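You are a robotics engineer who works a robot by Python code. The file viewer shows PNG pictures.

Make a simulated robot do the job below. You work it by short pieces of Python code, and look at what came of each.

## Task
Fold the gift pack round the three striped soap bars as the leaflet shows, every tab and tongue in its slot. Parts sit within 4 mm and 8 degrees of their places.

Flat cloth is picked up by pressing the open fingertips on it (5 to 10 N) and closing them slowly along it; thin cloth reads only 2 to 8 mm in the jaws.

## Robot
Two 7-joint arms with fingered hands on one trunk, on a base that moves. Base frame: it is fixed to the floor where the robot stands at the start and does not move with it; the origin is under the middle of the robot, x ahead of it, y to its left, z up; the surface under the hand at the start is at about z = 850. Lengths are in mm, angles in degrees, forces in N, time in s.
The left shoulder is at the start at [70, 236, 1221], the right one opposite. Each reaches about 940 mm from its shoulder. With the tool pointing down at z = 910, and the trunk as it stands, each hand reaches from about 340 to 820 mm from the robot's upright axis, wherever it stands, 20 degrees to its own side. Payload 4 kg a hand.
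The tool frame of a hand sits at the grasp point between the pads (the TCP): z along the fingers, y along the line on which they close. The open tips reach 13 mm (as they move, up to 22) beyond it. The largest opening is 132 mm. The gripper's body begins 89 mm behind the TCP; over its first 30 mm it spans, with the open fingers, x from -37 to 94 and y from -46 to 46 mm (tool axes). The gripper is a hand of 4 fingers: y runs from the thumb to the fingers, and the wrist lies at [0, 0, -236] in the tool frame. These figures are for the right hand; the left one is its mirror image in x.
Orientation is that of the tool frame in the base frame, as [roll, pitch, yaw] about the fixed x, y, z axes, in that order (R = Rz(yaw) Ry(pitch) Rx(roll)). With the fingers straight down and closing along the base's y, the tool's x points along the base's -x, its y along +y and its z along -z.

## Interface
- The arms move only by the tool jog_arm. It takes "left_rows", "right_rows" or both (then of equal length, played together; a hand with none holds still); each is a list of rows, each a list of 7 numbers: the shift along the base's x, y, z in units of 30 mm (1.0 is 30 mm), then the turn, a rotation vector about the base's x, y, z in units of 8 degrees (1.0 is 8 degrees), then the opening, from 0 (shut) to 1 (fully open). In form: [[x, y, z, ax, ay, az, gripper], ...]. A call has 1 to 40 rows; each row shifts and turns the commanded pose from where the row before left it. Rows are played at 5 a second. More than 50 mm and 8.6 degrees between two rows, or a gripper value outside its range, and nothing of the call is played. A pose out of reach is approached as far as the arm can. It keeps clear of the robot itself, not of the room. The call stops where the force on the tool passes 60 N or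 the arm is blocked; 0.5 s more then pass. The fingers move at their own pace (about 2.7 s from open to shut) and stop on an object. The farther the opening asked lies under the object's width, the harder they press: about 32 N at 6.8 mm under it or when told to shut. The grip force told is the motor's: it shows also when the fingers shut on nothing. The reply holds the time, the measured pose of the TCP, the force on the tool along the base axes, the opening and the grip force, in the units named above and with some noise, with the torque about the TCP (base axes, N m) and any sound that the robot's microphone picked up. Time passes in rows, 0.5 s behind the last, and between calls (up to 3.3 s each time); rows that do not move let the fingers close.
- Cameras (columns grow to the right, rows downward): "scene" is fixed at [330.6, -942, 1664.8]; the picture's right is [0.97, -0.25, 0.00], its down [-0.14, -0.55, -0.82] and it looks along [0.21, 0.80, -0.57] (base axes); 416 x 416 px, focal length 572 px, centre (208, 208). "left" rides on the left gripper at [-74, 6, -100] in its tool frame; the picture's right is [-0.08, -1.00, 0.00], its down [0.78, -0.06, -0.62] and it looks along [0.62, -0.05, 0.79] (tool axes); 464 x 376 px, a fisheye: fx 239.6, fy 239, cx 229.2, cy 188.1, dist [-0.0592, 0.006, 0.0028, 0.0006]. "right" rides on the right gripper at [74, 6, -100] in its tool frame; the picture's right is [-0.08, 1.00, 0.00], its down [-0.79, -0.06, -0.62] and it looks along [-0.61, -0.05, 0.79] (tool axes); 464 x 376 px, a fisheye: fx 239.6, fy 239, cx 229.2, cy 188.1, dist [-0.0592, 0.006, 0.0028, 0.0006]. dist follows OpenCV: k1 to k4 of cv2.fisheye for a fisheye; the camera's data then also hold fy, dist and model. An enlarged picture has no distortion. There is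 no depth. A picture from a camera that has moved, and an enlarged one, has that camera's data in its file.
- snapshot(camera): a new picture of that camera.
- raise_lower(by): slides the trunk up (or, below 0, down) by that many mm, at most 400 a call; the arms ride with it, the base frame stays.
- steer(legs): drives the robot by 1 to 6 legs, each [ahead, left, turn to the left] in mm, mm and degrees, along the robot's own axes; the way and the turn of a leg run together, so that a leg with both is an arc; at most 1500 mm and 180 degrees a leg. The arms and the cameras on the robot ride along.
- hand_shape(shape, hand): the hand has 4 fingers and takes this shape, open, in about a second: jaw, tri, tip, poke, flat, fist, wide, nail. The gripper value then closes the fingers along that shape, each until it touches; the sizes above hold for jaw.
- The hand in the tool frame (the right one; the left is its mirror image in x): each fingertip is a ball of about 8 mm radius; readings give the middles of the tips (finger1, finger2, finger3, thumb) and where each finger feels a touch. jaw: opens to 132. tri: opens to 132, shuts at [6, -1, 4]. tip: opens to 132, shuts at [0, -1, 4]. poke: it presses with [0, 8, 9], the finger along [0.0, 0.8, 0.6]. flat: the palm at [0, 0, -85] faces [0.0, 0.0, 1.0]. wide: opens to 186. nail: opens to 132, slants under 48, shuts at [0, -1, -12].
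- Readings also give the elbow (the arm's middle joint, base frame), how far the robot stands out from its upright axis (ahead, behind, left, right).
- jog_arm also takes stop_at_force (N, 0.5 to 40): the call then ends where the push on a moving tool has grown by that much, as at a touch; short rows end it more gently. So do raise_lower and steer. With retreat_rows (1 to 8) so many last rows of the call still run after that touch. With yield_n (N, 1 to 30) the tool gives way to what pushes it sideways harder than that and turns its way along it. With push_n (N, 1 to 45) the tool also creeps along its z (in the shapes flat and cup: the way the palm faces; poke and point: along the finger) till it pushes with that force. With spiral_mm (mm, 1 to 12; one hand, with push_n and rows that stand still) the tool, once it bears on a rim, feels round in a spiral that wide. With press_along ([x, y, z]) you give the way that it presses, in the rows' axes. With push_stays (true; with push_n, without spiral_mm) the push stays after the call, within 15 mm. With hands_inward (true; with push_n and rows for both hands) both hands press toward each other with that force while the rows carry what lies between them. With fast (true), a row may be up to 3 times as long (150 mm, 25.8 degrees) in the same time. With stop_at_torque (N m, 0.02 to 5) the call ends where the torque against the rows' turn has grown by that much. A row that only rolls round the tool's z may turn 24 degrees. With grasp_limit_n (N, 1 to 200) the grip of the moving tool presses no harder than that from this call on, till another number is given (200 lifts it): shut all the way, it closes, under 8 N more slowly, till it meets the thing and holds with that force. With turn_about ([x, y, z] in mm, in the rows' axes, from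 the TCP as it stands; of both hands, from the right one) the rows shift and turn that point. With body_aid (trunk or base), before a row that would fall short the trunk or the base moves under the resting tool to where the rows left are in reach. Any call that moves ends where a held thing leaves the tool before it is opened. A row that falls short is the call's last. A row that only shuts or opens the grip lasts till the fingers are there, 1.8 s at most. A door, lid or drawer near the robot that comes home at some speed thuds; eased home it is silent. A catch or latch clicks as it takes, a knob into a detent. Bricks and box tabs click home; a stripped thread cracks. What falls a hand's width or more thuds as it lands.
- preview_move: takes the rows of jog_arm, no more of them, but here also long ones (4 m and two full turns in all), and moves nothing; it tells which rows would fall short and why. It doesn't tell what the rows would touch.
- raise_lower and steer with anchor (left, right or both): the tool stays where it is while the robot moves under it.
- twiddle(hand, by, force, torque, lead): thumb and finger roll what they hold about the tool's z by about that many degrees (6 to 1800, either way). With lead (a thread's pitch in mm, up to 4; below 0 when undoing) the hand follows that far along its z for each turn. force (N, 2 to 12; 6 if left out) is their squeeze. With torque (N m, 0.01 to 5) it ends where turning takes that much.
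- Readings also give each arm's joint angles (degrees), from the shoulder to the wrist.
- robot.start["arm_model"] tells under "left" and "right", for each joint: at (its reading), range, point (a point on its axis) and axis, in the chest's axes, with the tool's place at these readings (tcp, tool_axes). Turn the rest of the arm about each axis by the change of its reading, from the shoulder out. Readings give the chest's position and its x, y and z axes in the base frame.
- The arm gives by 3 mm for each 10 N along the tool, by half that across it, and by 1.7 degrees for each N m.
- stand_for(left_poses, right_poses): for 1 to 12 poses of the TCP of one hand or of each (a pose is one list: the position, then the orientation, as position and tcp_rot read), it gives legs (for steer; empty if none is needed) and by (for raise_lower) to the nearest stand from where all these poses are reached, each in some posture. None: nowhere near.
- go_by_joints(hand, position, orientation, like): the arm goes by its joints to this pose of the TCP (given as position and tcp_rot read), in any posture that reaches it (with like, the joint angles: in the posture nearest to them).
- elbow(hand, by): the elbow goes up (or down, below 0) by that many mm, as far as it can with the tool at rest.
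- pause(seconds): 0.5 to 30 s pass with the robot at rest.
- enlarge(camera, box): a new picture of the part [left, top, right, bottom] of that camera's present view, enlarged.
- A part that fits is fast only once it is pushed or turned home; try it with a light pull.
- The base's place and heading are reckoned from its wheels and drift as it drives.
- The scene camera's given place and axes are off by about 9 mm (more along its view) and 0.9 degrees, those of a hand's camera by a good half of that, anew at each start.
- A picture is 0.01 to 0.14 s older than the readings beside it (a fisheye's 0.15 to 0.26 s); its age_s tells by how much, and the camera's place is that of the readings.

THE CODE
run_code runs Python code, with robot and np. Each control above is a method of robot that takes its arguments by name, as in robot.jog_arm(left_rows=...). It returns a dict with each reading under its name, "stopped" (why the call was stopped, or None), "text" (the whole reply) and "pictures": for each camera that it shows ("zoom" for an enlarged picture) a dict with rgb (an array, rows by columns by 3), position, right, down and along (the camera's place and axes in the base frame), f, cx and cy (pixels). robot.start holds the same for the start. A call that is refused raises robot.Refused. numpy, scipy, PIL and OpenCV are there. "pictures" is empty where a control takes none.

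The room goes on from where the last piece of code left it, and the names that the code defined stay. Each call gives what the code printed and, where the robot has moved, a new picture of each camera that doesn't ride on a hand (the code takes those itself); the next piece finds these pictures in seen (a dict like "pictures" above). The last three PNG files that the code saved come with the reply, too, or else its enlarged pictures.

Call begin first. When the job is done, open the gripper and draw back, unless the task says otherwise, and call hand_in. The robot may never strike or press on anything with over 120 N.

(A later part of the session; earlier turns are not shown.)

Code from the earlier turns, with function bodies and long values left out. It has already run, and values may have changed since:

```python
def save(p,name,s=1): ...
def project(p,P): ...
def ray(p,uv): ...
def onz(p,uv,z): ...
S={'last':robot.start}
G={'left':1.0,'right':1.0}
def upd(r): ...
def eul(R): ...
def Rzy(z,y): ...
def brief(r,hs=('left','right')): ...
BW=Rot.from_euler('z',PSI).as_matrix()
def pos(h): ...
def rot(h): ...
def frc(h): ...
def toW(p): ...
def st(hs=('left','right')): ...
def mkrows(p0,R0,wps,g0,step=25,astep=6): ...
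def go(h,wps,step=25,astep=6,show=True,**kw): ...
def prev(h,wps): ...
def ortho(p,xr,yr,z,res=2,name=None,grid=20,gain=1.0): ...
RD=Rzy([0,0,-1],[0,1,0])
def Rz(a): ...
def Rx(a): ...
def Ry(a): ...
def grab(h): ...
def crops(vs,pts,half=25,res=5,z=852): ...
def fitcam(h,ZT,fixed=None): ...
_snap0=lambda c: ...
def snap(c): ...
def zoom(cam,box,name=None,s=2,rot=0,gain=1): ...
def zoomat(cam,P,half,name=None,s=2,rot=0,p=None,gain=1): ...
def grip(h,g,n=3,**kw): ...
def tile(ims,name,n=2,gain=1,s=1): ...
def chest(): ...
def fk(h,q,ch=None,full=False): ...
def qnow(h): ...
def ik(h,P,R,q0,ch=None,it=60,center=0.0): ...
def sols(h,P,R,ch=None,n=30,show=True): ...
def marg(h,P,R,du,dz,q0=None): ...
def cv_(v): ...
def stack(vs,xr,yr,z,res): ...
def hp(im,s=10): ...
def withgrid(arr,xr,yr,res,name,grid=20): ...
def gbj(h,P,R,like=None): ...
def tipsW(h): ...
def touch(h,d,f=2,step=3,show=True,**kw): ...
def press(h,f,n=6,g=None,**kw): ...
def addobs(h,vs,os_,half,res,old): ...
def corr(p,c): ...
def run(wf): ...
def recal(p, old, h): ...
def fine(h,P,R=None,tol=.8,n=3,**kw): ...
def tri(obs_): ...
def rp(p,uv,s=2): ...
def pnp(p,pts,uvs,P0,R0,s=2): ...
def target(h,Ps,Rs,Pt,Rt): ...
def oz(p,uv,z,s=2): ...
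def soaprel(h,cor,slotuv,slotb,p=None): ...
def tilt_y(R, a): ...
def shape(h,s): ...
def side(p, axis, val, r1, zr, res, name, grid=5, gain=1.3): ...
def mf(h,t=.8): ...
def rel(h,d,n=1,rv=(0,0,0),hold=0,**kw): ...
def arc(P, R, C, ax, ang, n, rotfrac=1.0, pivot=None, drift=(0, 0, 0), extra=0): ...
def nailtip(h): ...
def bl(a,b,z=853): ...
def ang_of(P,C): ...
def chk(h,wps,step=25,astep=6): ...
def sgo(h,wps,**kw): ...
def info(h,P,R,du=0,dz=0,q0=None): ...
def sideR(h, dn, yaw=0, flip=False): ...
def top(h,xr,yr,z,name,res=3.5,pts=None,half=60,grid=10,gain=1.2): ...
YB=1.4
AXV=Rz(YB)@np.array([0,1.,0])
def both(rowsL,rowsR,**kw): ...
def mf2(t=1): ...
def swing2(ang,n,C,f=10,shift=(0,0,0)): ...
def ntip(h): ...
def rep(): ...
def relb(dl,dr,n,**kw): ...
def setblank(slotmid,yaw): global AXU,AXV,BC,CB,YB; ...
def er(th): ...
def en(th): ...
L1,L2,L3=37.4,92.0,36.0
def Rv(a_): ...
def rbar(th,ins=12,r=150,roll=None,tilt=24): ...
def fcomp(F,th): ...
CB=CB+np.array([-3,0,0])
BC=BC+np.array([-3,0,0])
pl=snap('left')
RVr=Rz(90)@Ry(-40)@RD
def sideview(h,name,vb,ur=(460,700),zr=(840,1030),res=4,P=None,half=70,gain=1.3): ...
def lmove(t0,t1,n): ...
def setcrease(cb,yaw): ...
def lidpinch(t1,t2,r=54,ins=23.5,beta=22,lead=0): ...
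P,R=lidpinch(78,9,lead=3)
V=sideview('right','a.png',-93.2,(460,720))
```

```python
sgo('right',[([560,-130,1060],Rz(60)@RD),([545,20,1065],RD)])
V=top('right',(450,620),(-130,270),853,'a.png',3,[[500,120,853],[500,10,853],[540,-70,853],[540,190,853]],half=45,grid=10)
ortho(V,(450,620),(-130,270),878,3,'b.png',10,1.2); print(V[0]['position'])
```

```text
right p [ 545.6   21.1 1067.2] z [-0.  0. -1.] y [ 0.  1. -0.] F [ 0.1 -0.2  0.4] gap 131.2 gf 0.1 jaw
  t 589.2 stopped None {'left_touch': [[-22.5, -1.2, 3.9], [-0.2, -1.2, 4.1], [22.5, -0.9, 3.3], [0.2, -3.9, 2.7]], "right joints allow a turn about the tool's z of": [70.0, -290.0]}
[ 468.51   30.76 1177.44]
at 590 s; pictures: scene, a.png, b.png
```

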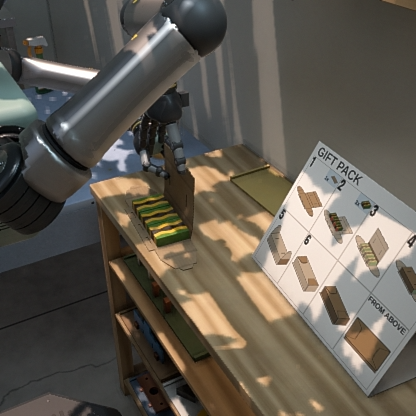

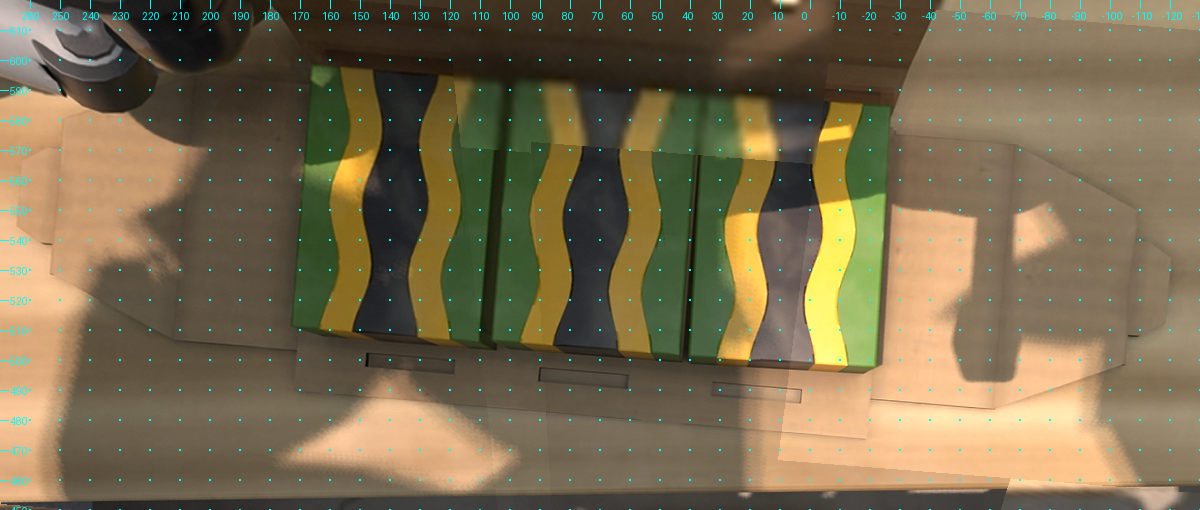

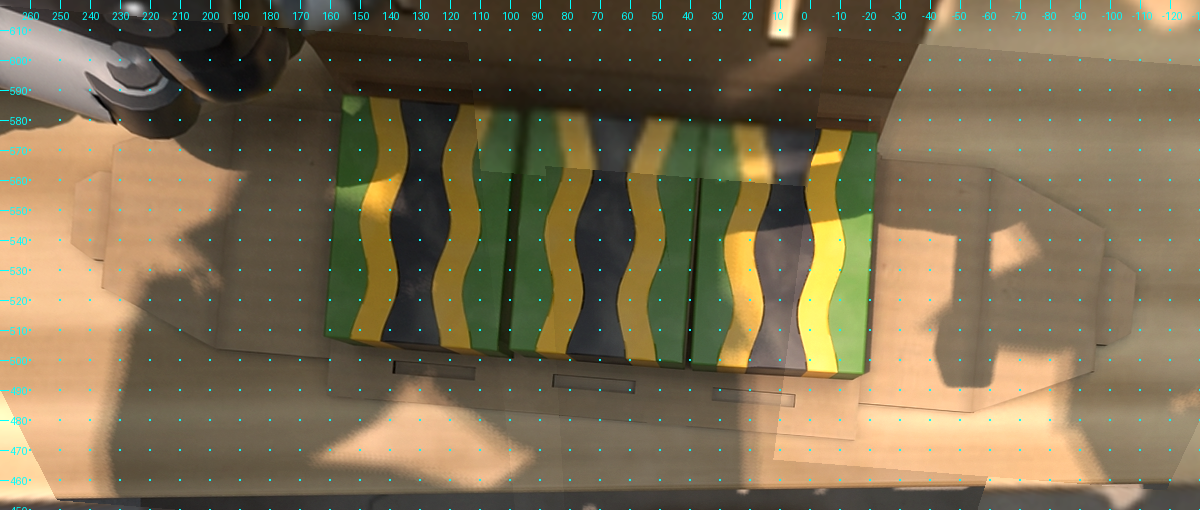

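```python
setblank((494.1,75.3),-4.75)
CF=CB+L1*er(80)+L2*er(88); print(CF)
shape('right','poke')
Rp=Rz(YB)@RD
def fpush(a_,r=26,off=11.5,b=36,C=None,R=None):
    R=Rp if R is None else R
    c=(CF if C is None else C)+r*er(a_)+en(a_)*off+AXV*b
    return c-R@np.array([0,0,4.]),R
P,R=fpush(88,off=24)
sgo('right',[([P[0]-20,P[1]-30,1075],R),(P+[0,0,55],R),(P,R)],step=15); fine('right',P,R)
print(tipsW('right'))
ims=[]
last=88
for a_ in (120,150,180,205):
    w=[fpush(t)+(None,1) for t in np.linspace(last,a_,9)[1:]]
    r=sgo('right',w,show=False,stop_at_force=12); F=mf('right',2); print(a_,fcomp(F,a_),r['stopped']); last=a_
    ims.append(snap('left')['rgb'])
    if r['stopped']: break
tile(ims,'a.png',2,1.2,1.3)
```

```text
[594.96  66.92 980.28]
right p [ 623.8  101.1 1009.2] z [-0.  0. -1.] y [0.08 1.   0.  ] F [-0.5 -0.9  0.3] gap 0.0 gf 0.1 poke
  t 595.0 stopped None {'left_touch': [[-23.5, -1.2, 4.1], [-0.4, -0.9, 2.7], [23.0, -1.3, 2.4], [-0.2, -4.2, 2.7]], "right joints allow a turn about the tool's z of": [80.0, -140.0]}
right p [ 623.4  100.9 1009.2] z [ 0.  0. -1.] y [0.08 1.   0.  ] F [-0.  -0.1 -0.2] gap 0.0 gf 0.1 poke
  t 596.7 stopped None {'left_touch': [[-22.6, -1.3, 3.5], [-0.1, -0.5, 4.0], [22.8, -0.3, 3.3], [-0.2, -3.5, 4.1]], "right joints allow a turn about the tool's z of": [80.0, -140.0]}
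[[ 600.99  113.92 1041.78]
 [ 623.65  111.26 1041.52]
 [ 646.56  110.48 1042.06]
 [ 622.98  101.14 1006.1 ]]
right p [ 597.7  102.2 1012.9] meanF [ 4.66 -0.38 -0.66] touch [None, None, None, [7.2, 0.6, 9.3]] gap 0.0
120 Fn 3.72 Fr -2.91 Fv 0.01 None
right p [ 582.8  104.8 1009.3] meanF [ 8.13 -3.15  4.79] touch [None, None, None, [5.9, 3.1, 14.2]] gap 0.0
150 Fn 8.33 Fr -4.85 Fv -2.47 None
right p [569.9 105.1 997.2] meanF [1.76 1.21 5.6 ] touch [None, None, None, [-5.8, 1.6, 15.5]] gap 0.0
180 Fn 5.60 Fr -1.66 Fv 1.35 None
right p [566.9 105.4 983.4] meanF [-1.33 -0.65  9.94] touch [None, None, None, [-5.5, 3.3, 13.3]] gap 0.0
205 Fn 9.55 Fr -3.05 Fv -0.76 None
at 614 s; pictures: scene, a.png
```

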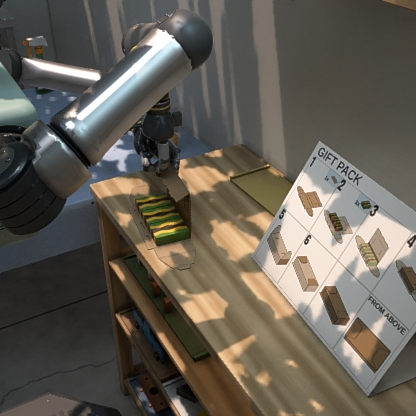

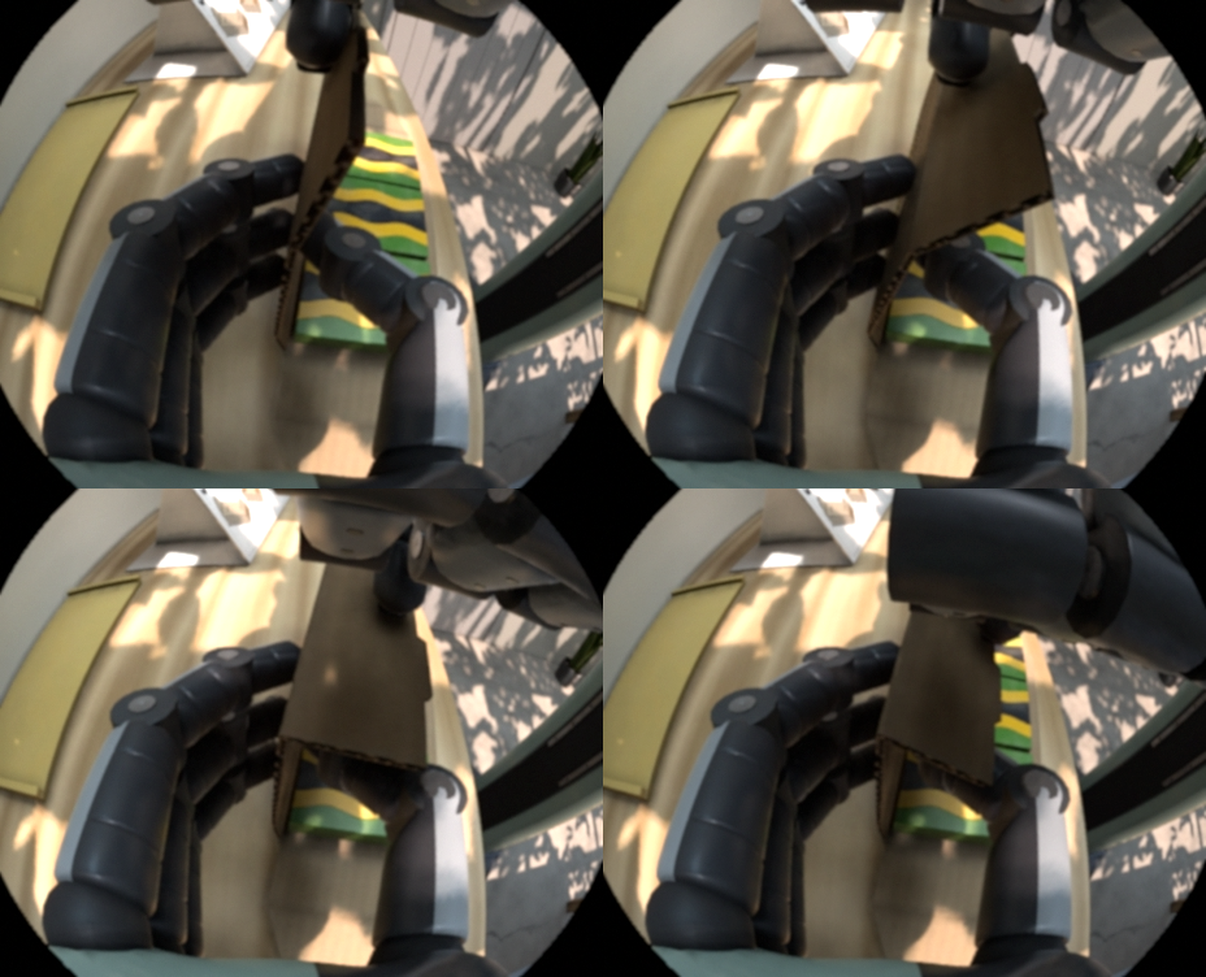

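```python
last=205
for a_ in (190,175,160):
    w=[fpush(t)+(None,1) for t in np.linspace(last,a_,5)[1:]]
    r=sgo('right',w,show=False); F=mf('right',2); print(a_,fcomp(F,a_),r['stopped']); last=a_
rel('right',[0,0,50],5)
sgo('right',[([575,-60,1060],Rz(40)@RD)]); shape('right','jaw')
sgo('right',[([570,-130,1000],Rz(90)@Ry(-25)@RD),([570,-130,960],RVr)])
V=sideview('right','a.png',-93.2,(460,720),P=[bl(30,-93,900),bl(30,-93,980)])
save(snap('left'),'b.png',2); mf('left')
```

```text
right p [570.9 105.4 988.3] meanF [-1.56 -0.73  2.68] touch [None, None, None, [-6.3, 2.9, 14.2]] gap 0.0
190 Fn 2.90 Fr 1.01 Fv -0.86 None
right p [574.2 104.9 997.3] meanF [0.05 0.36 0.41] touch [None, None, None, [5.7, 3.2, 14.9]] gap 0.0
175 Fn 0.41 Fr 0.01 Fv 0.36 None
right p [ 577.9  103.7 1003.5] meanF [0.26 0.01 0.06] touch None gap 0.0
160 Fn 0.15 Fr -0.22 Fv 0.03 None
right p [ 573.5  -59.8 1059.5] z [-0.01  0.01 -1.  ] y [-0.64  0.77  0.01] F [-0.   0.6  0. ] gap 0.0 gf 0.1 poke
  t 626.6 stopped None {'left_touch': [[-22.8, 0.2, 4.2], [0.4, 0.1, 3.2], [22.1, -0.4, 3.1], [-0.1, -3.0, 2.7]], "right joints allow a turn about the tool's z of": [120.0, -240.0]}
right p [ 569.5 -128.2  962.2] z [ 0.01  0.64 -0.77] y [-1.    0.01 -0.  ] F [-0.1  0.1  0.5] gap 131.4 gf 0.0 jaw
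  t 631.2 stopped None {'left_touch': [[-23.2, 0.2, 4.3], [-0.3, -0.7, 3.1], [22.0, 0.8, 3.8], [0.9, -3.2, 2.7]], "right joints allow a turn about the tool's z of": [200.0, -150.0]}
left p [603.5 130.1 943.8] meanF [ 0.1  -0.3  -0.39] touch [[-22.2, -0.6, 3.7], [-0.4, -0.5, 2.8], [23.5, -0.1, 2.9], [0.0, -2.9, 2.9]] gap 2.1
at 633 s; pictures: scene, a.png, b.png
```

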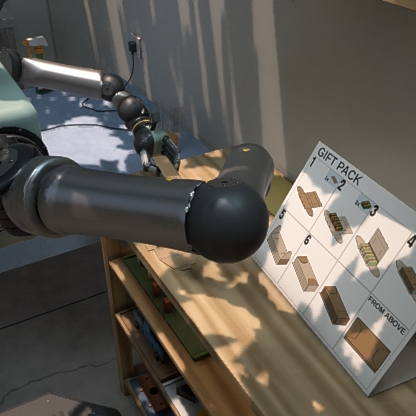

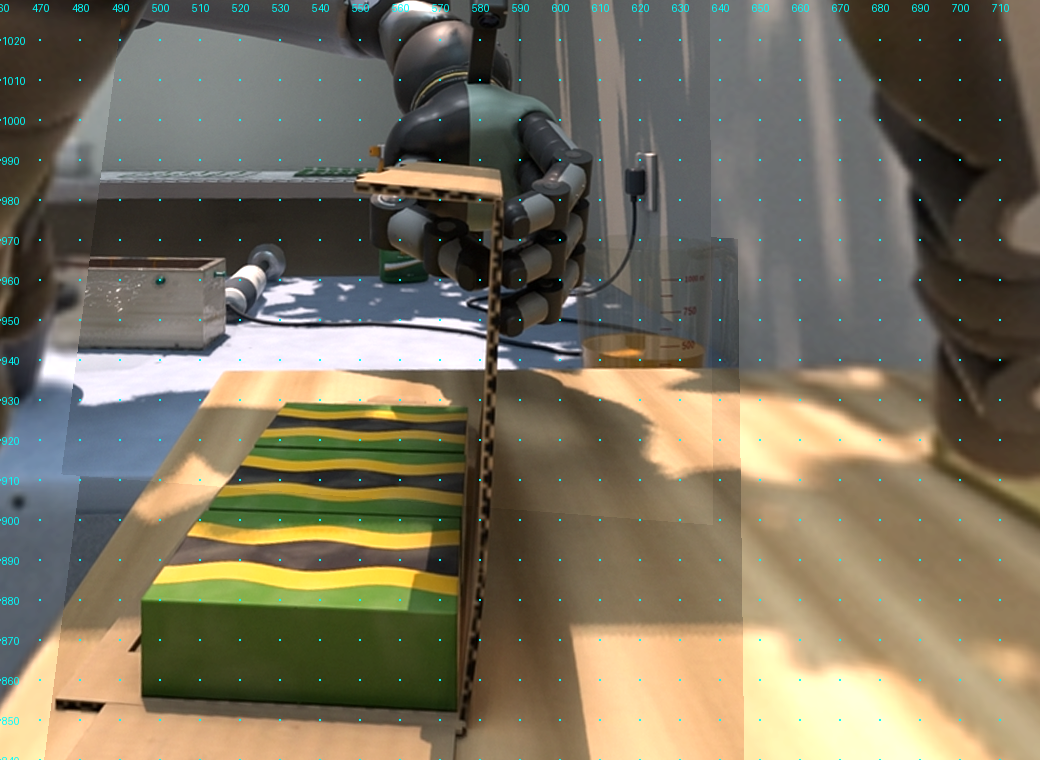

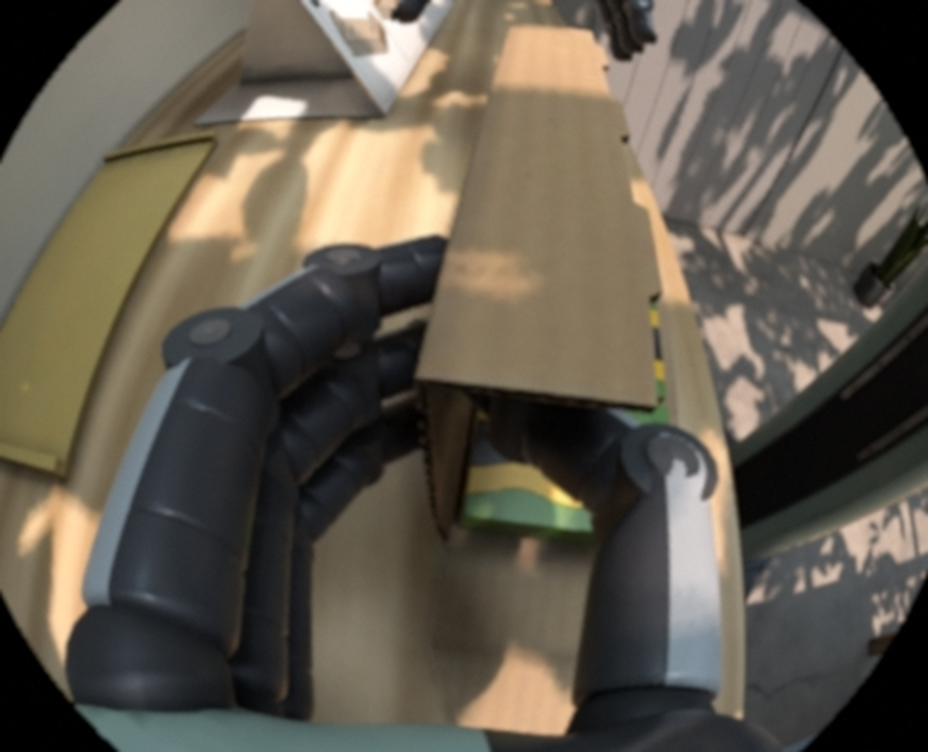

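```python
sgo('right',[([560,-170,975],RVr)])
P0=pos('left'); R0=rot('left')
sgo('left',[(P0+[3,-40,0.5],Rz(5)@R0,None,30)]); mf('left')
sgo('right',[([560,-150,1060],Rz(60)@RD),([530,0,1065],RD)])
V=top('right',(450,620),(-170,240),853,'a.png',3,[[500,90,853],[500,-20,853],[540,-110,853],[540,150,853]],half=45,grid=10)
ortho(V,(450,620),(-170,240),878,3,'b.png',10,1.2); print(V[0]['position'])
```

```text
right p [ 560.1 -171.3  972.3] z [ 0.    0.64 -0.77] y [-1.  0. -0.] F [0.7 1.5 0.1] gap 131.4 gf 0.2 jaw
  t 633.4 stopped None {'left_touch': [[-23.2, -1.5, 3.9], [0.4, -1.2, 2.9], [23.3, -0.2, 3.0], [0.1, -2.5, 2.2]], "right joints allow a turn about the tool's z of": [200.0, -140.0]}
left p [603.8  89.9 943.4] z [ 0.09 -0.92 -0.38] y [ 0.99  0.1  -0.  ] F [ 0.4  0.9 -1.6] gap 2.2 gf 29.8 jaw
  t 639.5 stopped None {'left_touch': [[-22.7, -1.2, 3.8], [-0.1, -0.2, 3.4], [23.3, 0.3, 3.8], [-0.2, -4.0, 3.8]], "left joints allow a turn about the tool's z of": [320.0, -30.0]}
left p [603.8  89.9 943.4] meanF [ 0.01  0.56 -0.98] touch [[-23.2, -0.5, 2.6], [-0.6, 0.2, 3.1], [23.2, -0.3, 3.2], [0.8, -4.3, 4.0]] gap 2.2
right p [ 531.     0.8 1066.2] z [ 0. -0. -1.] y [ 0.  1. -0.] F [-0.1 -0.5 -0.1] gap 131.4 gf 0.0 jaw
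  t 644.6 stopped None {'left_touch': [[-22.8, -1.3, 3.4], [0.4, 0.0, 3.3], [22.3, -0.2, 3.6], [-0.2, -4.6, 3.5]], "right joints allow a turn about the tool's z of": [70.0, -290.0]}
[ 453.79    9.72 1177.41]
at 645 s; pictures: scene, a.png, b.png
```

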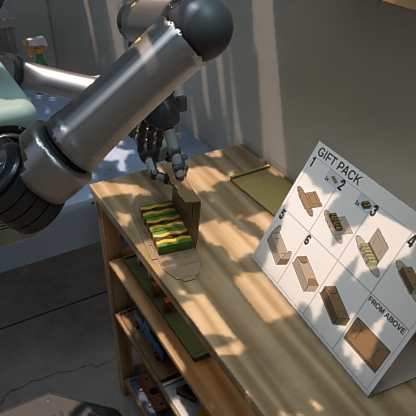

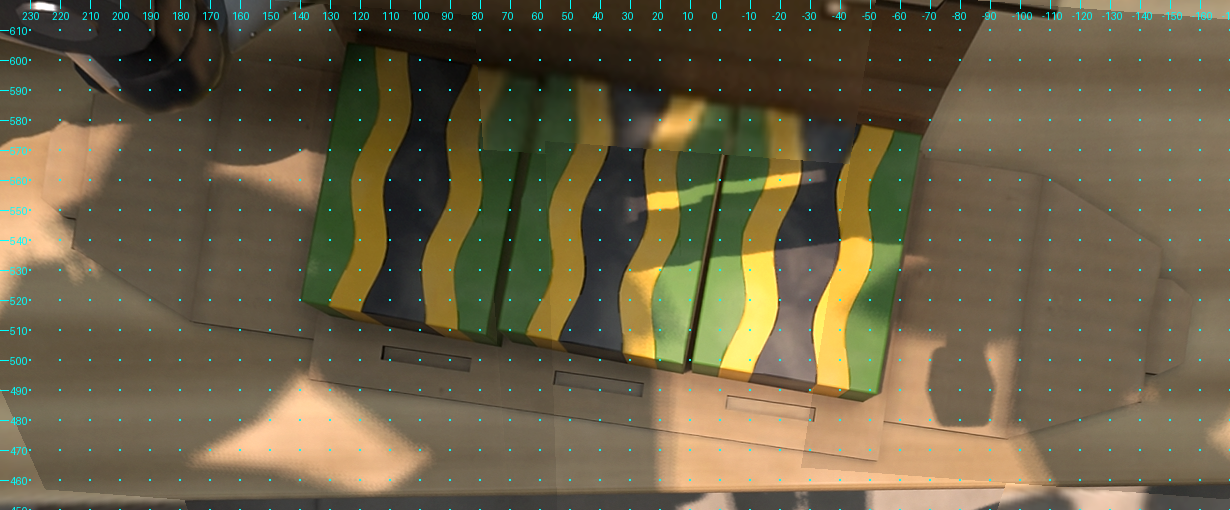

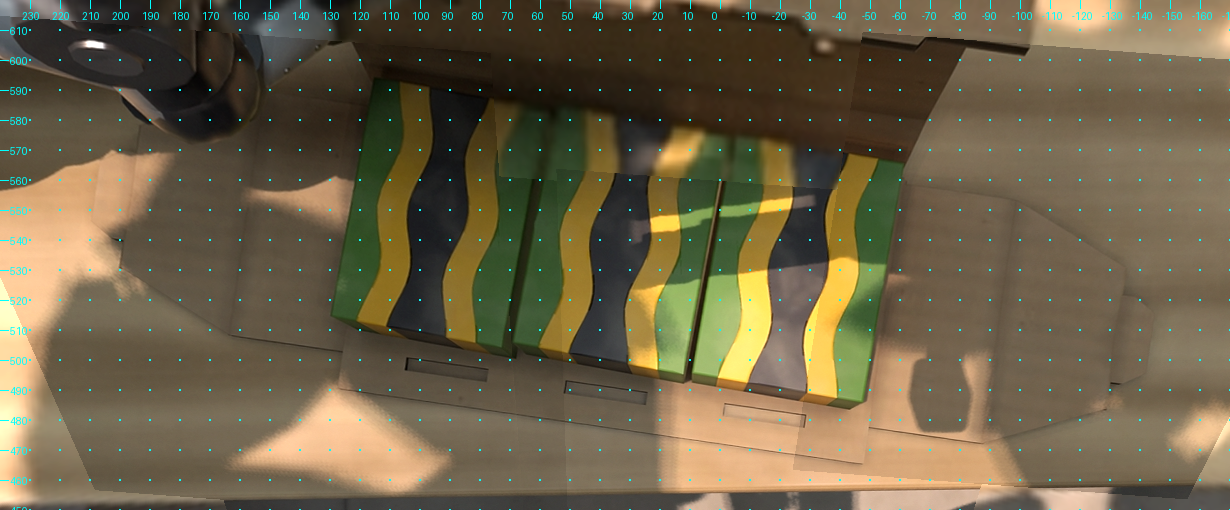

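```python
setblank((492.3,40.3),-8.25)
sgo('right',[([500,-60,1040],RD)]); shape('right','poke')
Rq=Rzy([0,0,-1],[1,0,0])
info('right',[458,-37,868],Rq,q0=qnow('right')); info('right',[458,-37,868],RD,q0=qnow('right'))
```

```text
right p [ 501.1  -61.3 1038.2] z [-0.  0. -1.] y [0. 1. 0.] F [-0.1 -0.6  0.3] gap 131.4 gf 0.1 jaw
  t 646.1 stopped None {'left_touch': [[-22.4, -1.0, 2.8], [0.0, 0.1, 3.6], [22.8, -0.5, 3.2], [0.6, -4.2, 3.7]], "right joints allow a turn about the tool's z of": [70.0, -280.0]}
right [458 -37 868] m -85 [  92.   16. -100.  127.  -81.   -4.  172.] elbow [ 533. -304. 1229.] j5 [ 463.  -35. 1183.] wrist [ 458.  -37. 1104.]
right [458 -37 868] m 15 [ 109.   11. -117.  129.  -61.    1.  113.] elbow [ 523. -275. 1320.] j5 [ 457.  -37. 1183.] wrist [ 458.  -37. 1104.]
at 648 s; pictures: scene
```

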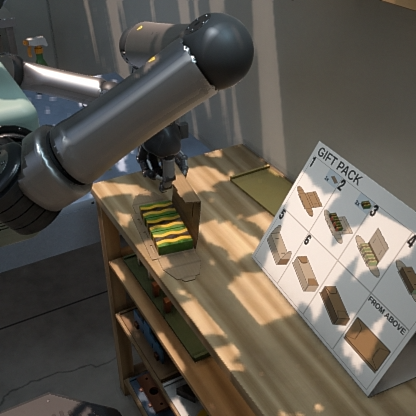

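```python
Rq=Rz(-5)@Ry(-6)@RD
c=bl(-58-8.5,-78); print(c)
sgo('right',[([c[0]-3,c[1],930],Rq),([c[0],c[1],878],Rq)],step=15); fine('right',np.array([c[0],c[1],874]),Rq)
r=go('right',[([c[0],c[1],865.2],Rq)],step=1,stop_at_force=1.8); mf('right')
if pos('right')[2]<867:
    rel('right',[0,0,.6],1)
    n=8
    rl=[float(x) for x in list(BW@np.array([5,8,-.7])/n/30)+list(np.array([0,0,-4.5])/n/8)+[G['left']]]; rr=[float(x) for x in list(BW@np.array([28,-6,0])/n/30)+[0,0,0,G['right']]]
    r=both([rl]*n,[rr]*n); st()
    rel('right',[-6,0,0],2); rel('right',[0,0,30],3)
sgo('right',[([490,-50,1040],RD)]); shape('right','jaw'); sgo('right',[([545,10,1065],RD)])
V=top('right',(450,620),(-170,240),853,'a.png',3,[[510,90,853],[510,-20,853],[550,-110,853],[550,150,853]],half=45,grid=10)
ortho(V,(450,620),(-170,240),878,3,'b.png',10,1.2); print(V[0]['position'])
```

```text
[460.52 -33.91 853.  ]
right p [460.8 -34.  879.4] z [ 0.1  -0.01 -0.99] y [ 0.09  1.   -0.01] F [ 0.2 -1.  -0.3] gap 0.1 gf 0.2 poke
  t 651.2 stopped None {'left_touch': [[-23.6, -1.2, 3.1], [0.6, -0.1, 3.0], [23.3, 0.5, 3.7], [0.0, -4.3, 3.9]], "right joints allow a turn about the tool's z of": [50.0, -300.0]}
right p [459.1 -33.4 875.2] z [ 0.1  -0.02 -0.99] y [ 0.09  1.   -0.01] F [ 0.8 -0.1 -0.2] gap 0.1 gf 0.1 poke
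  t 652.9 stopped None {'left_touch': [[-22.9, -0.9, 2.4], [-0.1, -0.5, 2.6], [22.9, 0.0, 2.8], [0.2, -4.0, 3.5]], "right joints allow a turn about the tool's z of": [50.0, -300.0]}
right p [459.7 -34.3 865.1] z [ 0.1  -0.01 -0.99] y [0.09 1.   0.  ] F [ 0.5 -0.7  1.7] gap 0.1 gf 0.0 poke
  t 655.9 stopped stopped in row 11 (right hand): the force on the tool changed by as much as was asked; the commanded pose now lies on the row's line, as far along as the tool got {'left_touch': [[-22.4, -0.7, 3.3], [0.0, 0.0, 3.0], [22.7, 0.0, 3.3], [0.2, -4.1, 4.1]], 'right_touch': [None, None, None, [5.9, 2.2, 14.4]], "right joints allow a turn about the tool's z of": [50.0, -300.0], 'stopped in row 11 (right hand)': "the force on the tool changed by as much as was asked; the commanded pose now lies on the row's line, as far along as the tool got"}
right p [459.6 -34.2 865.4] meanF [-0.05 -0.49  1.47] touch [None, None, None, [6.5, 2.9, 15.8]] gap 0.1
left p [611.7  97.9 943.7] z [ 0.02 -0.93 -0.38] y [ 1.    0.03 -0.  ] F [ 1.6 -0.1  2.5] gap 0.9 gf 29.4 jaw
right p [487.7 -40.5 866.1] z [ 0.1  -0.   -0.99] y [0.09 1.   0.01] F [-0.9 -0.9 -0.2] gap 0.1 gf 0.0 poke
  t 659.5 stopped None {'left_touch': [[-23.4, -1.1, 4.5], [-0.5, -1.2, 3.5], [23.4, -2.5, 3.7], [-0.8, -4.1, 2.8]], 'right_touch': [None, None, None, [-6.1, 2.8, 15.4]], "left joints allow a turn about the tool's z of": [320.0, -30.0], "right joints allow a turn about the tool's z of": [50.0, -300.0]}
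right p [ 491.2  -46.3 1037.2] z [ 0. -0. -1.] y [-0.  1. -0.] F [-0.7  0.8  0.2] gap 0.1 gf 0.1 poke
  t 663.0 stopped None {'left_touch': [[-22.8, -1.7, 4.0], [-0.2, 0.0, 4.1], [22.9, -0.8, 3.8], [0.3, -4.1, 2.3]], "right joints allow a turn about the tool's z of": [60.0, -280.0]}
right p [ 543.     6.7 1068.2] z [ 0. -0. -1.] y [-0.01  1.   -0.  ] F [ 0.   0.  -0.2] gap 131.8 gf 0.0 jaw
  t 665.2 stopped None {'left_touch': [[-22.4, -0.7, 4.0], [0.3, -1.3, 3.8], [21.4, -1.1, 3.5], [-0.2, -3.5, 3.4]], "right joints allow a turn about the tool's z of": [70.0, -290.0]}
[ 466.01   15.47 1178.22]
at 666 s; pictures: scene, a.png, b.png
```

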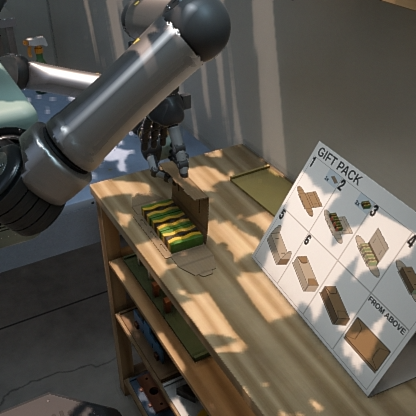

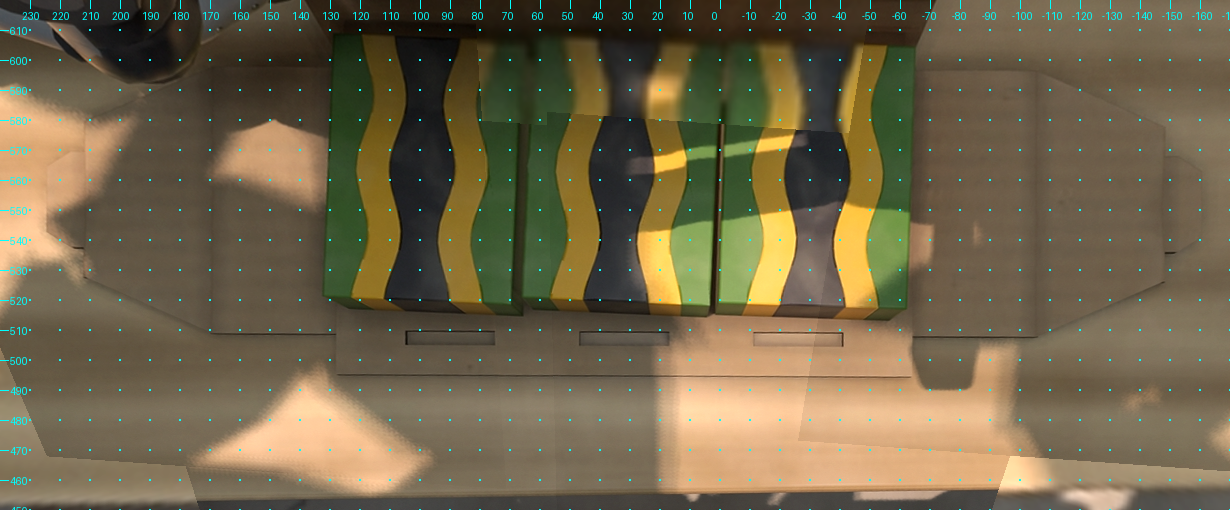

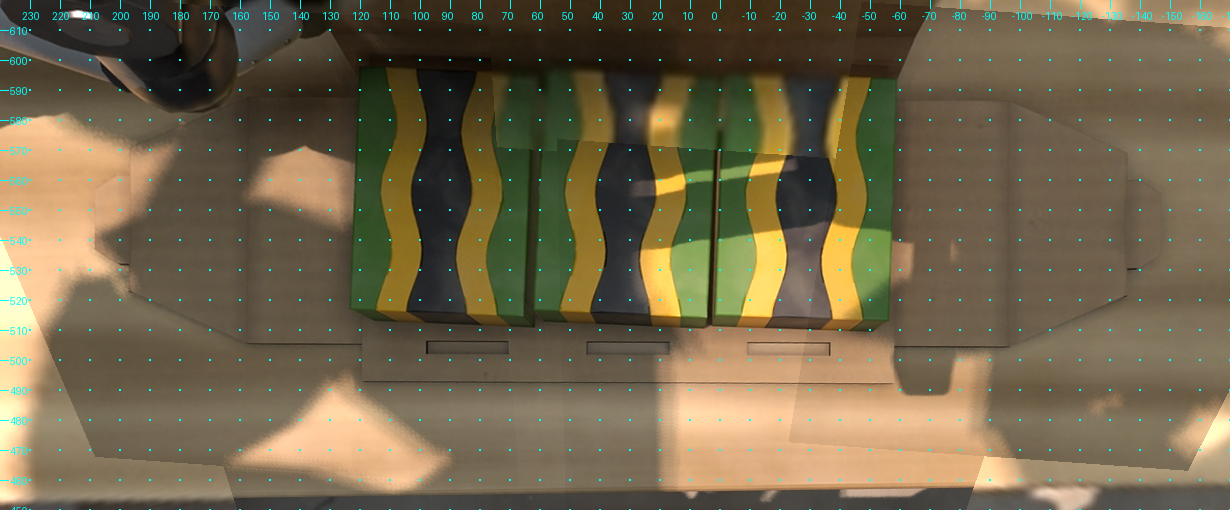

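```python
setblank((507.2,31.9),-0.25); print(BC,CB)
def lidpinch(t1,t2,lead=0,r=54,ins=26.8,beta=22):
    a_=t1+t2; P=CB+L1*er(t1)+r*er(a_)+AXV*(93.2-ins)+en(a_)*3.4; a_+=lead
    return P,Rzy(-AXV*np.cos(np.radians(beta))-er(a_)*np.sin(np.radians(beta)),en(a_))
print(lidpinch(80,8,2)[0],pos('left'))
RH=Rz(90+YB)@RD; Ph=bl(0,-146,874)
sgo('right',[([550,-130,1065],RD,.22),(Ph+[0,-20,100],RH,.22),(Ph+[0,0,15],RH,.22)]); fine('right',Ph,RH)
r=press('right',16,14,push_stays=True)
r=sgo('left',lmove((80,8,2),(92,18,5),10)); mf('left',1.5); print(BW.T@np.array(S['last']['left_moment']))
pr=snap('right'); save(pr,'a.png',2); pl=snap('left'); save(pl,'b.png',2)
zz=[zoomat('right',bl(a_,-90,868),45,p=pr) for a_ in (-35,35)]
side([pr]+zz,1,bl(0,-91)[1],(485,625),(840,910),7,'c.png',5,1.5); print(pr['position'])
```

```text
[552.9  31.7   0. ] [598.7  31.5 851.5]
[610.77  97.85 942.18] [611.13  97.76 943.6 ]
right p [ 554.5 -112.   886.5] z [-0.01 -0.01 -1.  ] y [-1.    0.01  0.01] F [ 0.3 -0.1 -0.1] gap 29.9 gf 0.1 jaw
  t 671.1 stopped None {'left_touch': [[-22.6, -1.4, 3.8], [0.2, -1.5, 4.7], [22.6, -0.5, 3.9], [-0.5, -4.4, 2.6]], "right joints allow a turn about the tool's z of": [170.0, -180.0]}
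right p [ 551.8 -115.9  874. ] z [-0.01  0.01 -1.  ] y [-1.    0.01  0.01] F [ 0.3 -0.4  1.2] gap 29.9 gf 0.1 jaw
  t 672.7 stopped None {'left_touch': [[-23.3, -0.2, 3.5], [0.2, -1.6, 3.5], [23.1, -0.8, 4.4], [-0.5, -3.9, 3.0]], "right joints allow a turn about the tool's z of": [170.0, -180.0]}
right p [ 552.1 -114.4  866.9] z [-0.    0.01 -1.  ] y [-1.    0.01  0.  ] F [-0.1 -0.7 15.1] gap 29.3 gf 0.0 jaw
  t 675.8 stopped None {'left_mean force': [0.41, 0.39, 3.29], 'left_touch': [[-23.1, -1.1, 3.9], [-0.4, -0.5, 4.0], [23.4, -1.0, 3.2], [-0.6, -3.8, 3.4]], 'right_mean force': [0.16, -1.79, 14.12], 'right_still pressing with': 16, 'right_touch': [[24.0, 21.0, 14.4], [1.2, 21.2, 13.8], [-22.6, 20.9, 13.8], [1.5, -27.2, 13.6]], "right joints allow a turn about the tool's z of": [170.0, -180.0]}
left p [581.6  98.9 941. ] z [ 0.15 -0.93 -0.34] y [ 0.91 -0.    0.42] F [-1.4  2.   3.3] gap 1.0 gf 30.4 jaw
  t 678.1 stopped None {'left_touch': [[-23.8, 1.2, 4.3], [-0.2, -1.0, 4.1], [22.9, -1.8, 4.0], [-0.2, -3.0, 2.0]], 'right_still pressing with': 16, 'right_touch': [[23.3, 21.9, 14.0], [1.4, 22.7, 14.8], [-20.3, 22.9, 15.0], [2.6, -26.7, 14.2]], "left joints allow a turn about the tool's z of": [290.0, -50.0]}
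left p [581.3  98.9 940.9] meanF [-1.08  1.28  4.11] touch [[-23.4, 0.9, 5.4], [-0.9, -1.0, 3.9], [23.3, -2.4, 3.6], [-0.2, -4.3, 2.9]] gap 1.0
[-0.03  0.12  0.09]
[ 540.54 -193.01  977.51]
at 680 s; pictures: scene, a.png, b.png, c.png
```

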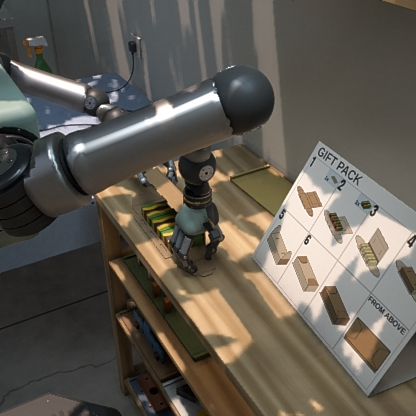

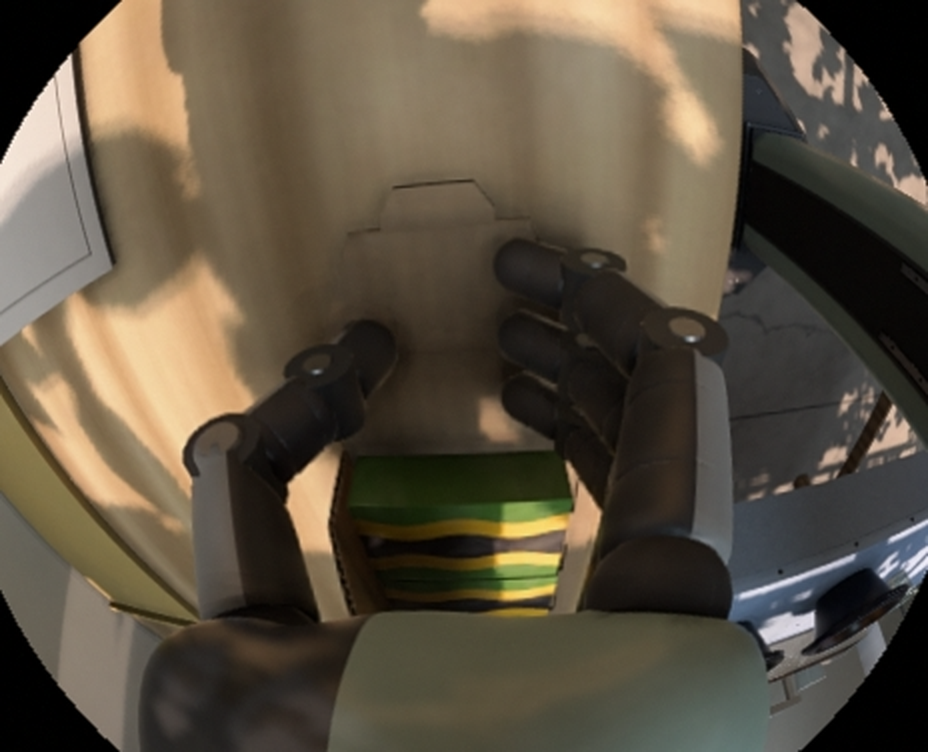

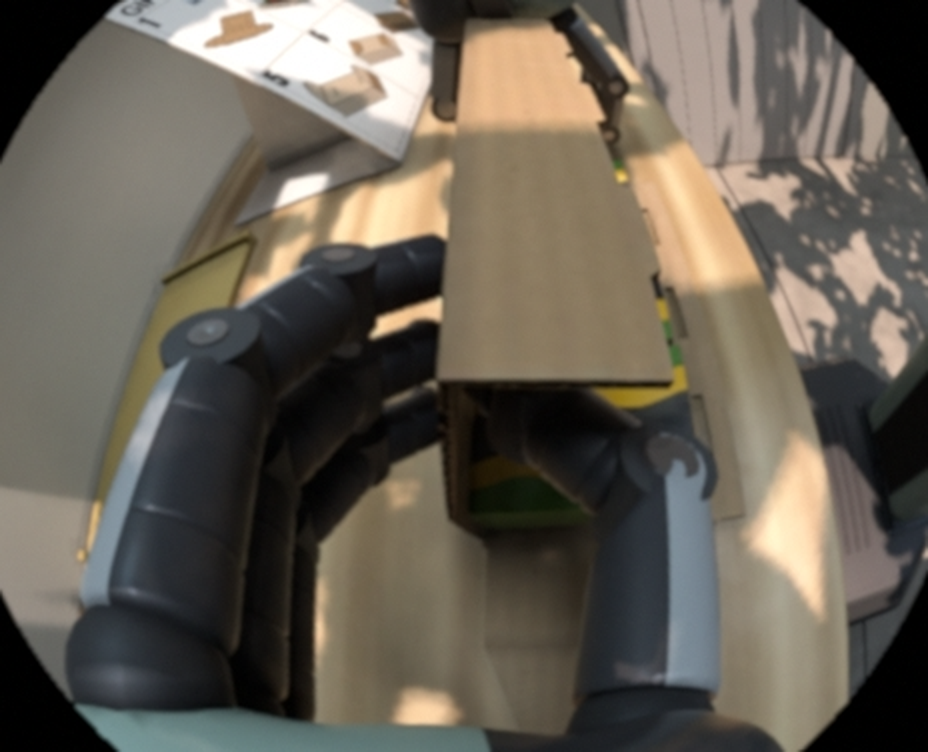

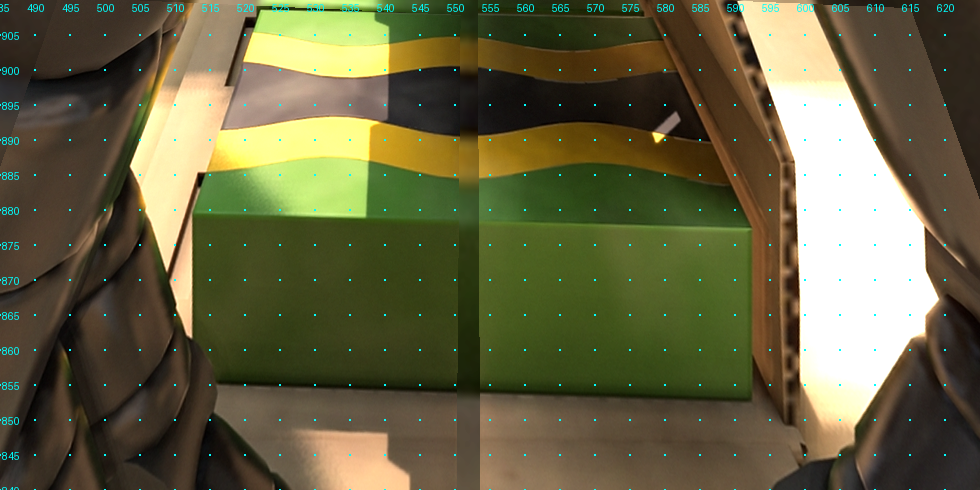

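```python
def rview(name):
    pr=snap('right'); zz=[zoomat('right',bl(a_,-90,868),48,p=pr) for a_ in (-30,30)]
    return np.asarray(side([pr]+zz,1,bl(0,-91)[1],(485,625),(840,910),7,name,5,1.5))
r=sgo('left',lmove((92,18,5),(97.5,26,6),8)); mf('left',1); I1=rview(None)
r=sgo('left',lmove((97.5,26,6),(91,45,6),10)); mf('left',1); I2=rview(None)
r=sgo('left',lmove((91,45,6),(90.5,55,6),8)); mf('left',1); I3=rview(None); print(tipsW('left'))
tile([I1,I2,I3],'a.png',1,1,.9); save(snap('left'),'b.png',2); save(snap('right'),'c.png',2)
```

```text
left p [567.4  99.2 936. ] z [ 0.23 -0.93 -0.29] y [ 0.77 -0.    0.64] F [-1.7  2.4  3.1] gap 1.1 gf 30.2 jaw
  t 681.5 stopped None {'left_touch': [[-23.1, 1.3, 5.8], [-0.3, -0.7, 3.5], [23.2, -1.6, 4.6], [0.1, -3.7, 2.8]], 'right_still pressing with': 16, 'right_touch': [[24.1, 21.9, 13.9], [0.8, 23.6, 15.3], None, [1.9, -27.4, 13.9]], "left joints allow a turn about the tool's z of": [270.0, -70.0]}
left p [567.4  99.2 935.9] meanF [-1.71  2.54  2.86] touch [[-23.1, 0.7, 4.7], [0.2, -0.6, 3.8], [23.2, -1.3, 3.3], [-0.4, -3.9, 3.3]] gap 1.1
left p [561.7  97.1 927.6] z [ 0.29 -0.93 -0.23] y [ 0.62 -0.    0.79] F [-2.1  2.   1.3] gap 1.8 gf 30.3 jaw
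  t 684.8 stopped None {'left_touch': [[-23.1, 1.2, 4.3], [-0.1, -0.7, 3.7], [22.7, -1.6, 3.7], [-0.2, -3.3, 2.2]], 'right_still pressing with': 16, 'right_touch': [[24.0, 22.4, 13.9], [1.5, 21.4, 13.5], None, [1.5, -27.7, 15.3]], "left joints allow a turn about the tool's z of": [260.0, -80.0]}
left p [562.   97.1 927.4] meanF [-1.88  3.1   1.02] touch [[-23.3, 0.6, 3.7], [0.0, -1.1, 4.3], [23.4, -2.1, 4.7], [-0.3, -3.7, 2.7]] gap 1.8
left p [556.9  95.7 923. ] z [ 0.33 -0.93 -0.18] y [ 0.48 -0.    0.88] F [-0.6  1.  -0.7] gap 1.9 gf 30.1 jaw
  t 687.7 stopped None {'left_touch': [[-23.5, 0.1, 3.5], [-0.2, -1.5, 3.4], [22.9, -2.0, 3.3], [-0.1, -3.2, 2.6]], 'right_still pressing with': 16, 'right_touch': [[22.5, 22.1, 15.7], None, None, [0.8, -28.2, 14.7]], "left joints allow a turn about the tool's z of": [250.0, -90.0]}
left p [556.7  95.7 923.1] meanF [-0.59  1.16 -1.18] touch [[-23.3, 1.5, 3.6], [0.6, -1.2, 3.9], [22.9, -1.9, 2.9], [0.3, -4.0, 3.1]] gap 1.9
[[542.12  83.78 937.47]
 [561.59  91.98 926.49]
 [578.19 101.62 915.7 ]
 [552.8   93.74 914.2 ]]
at 689 s; pictures: scene, a.png, b.png, c.png
```

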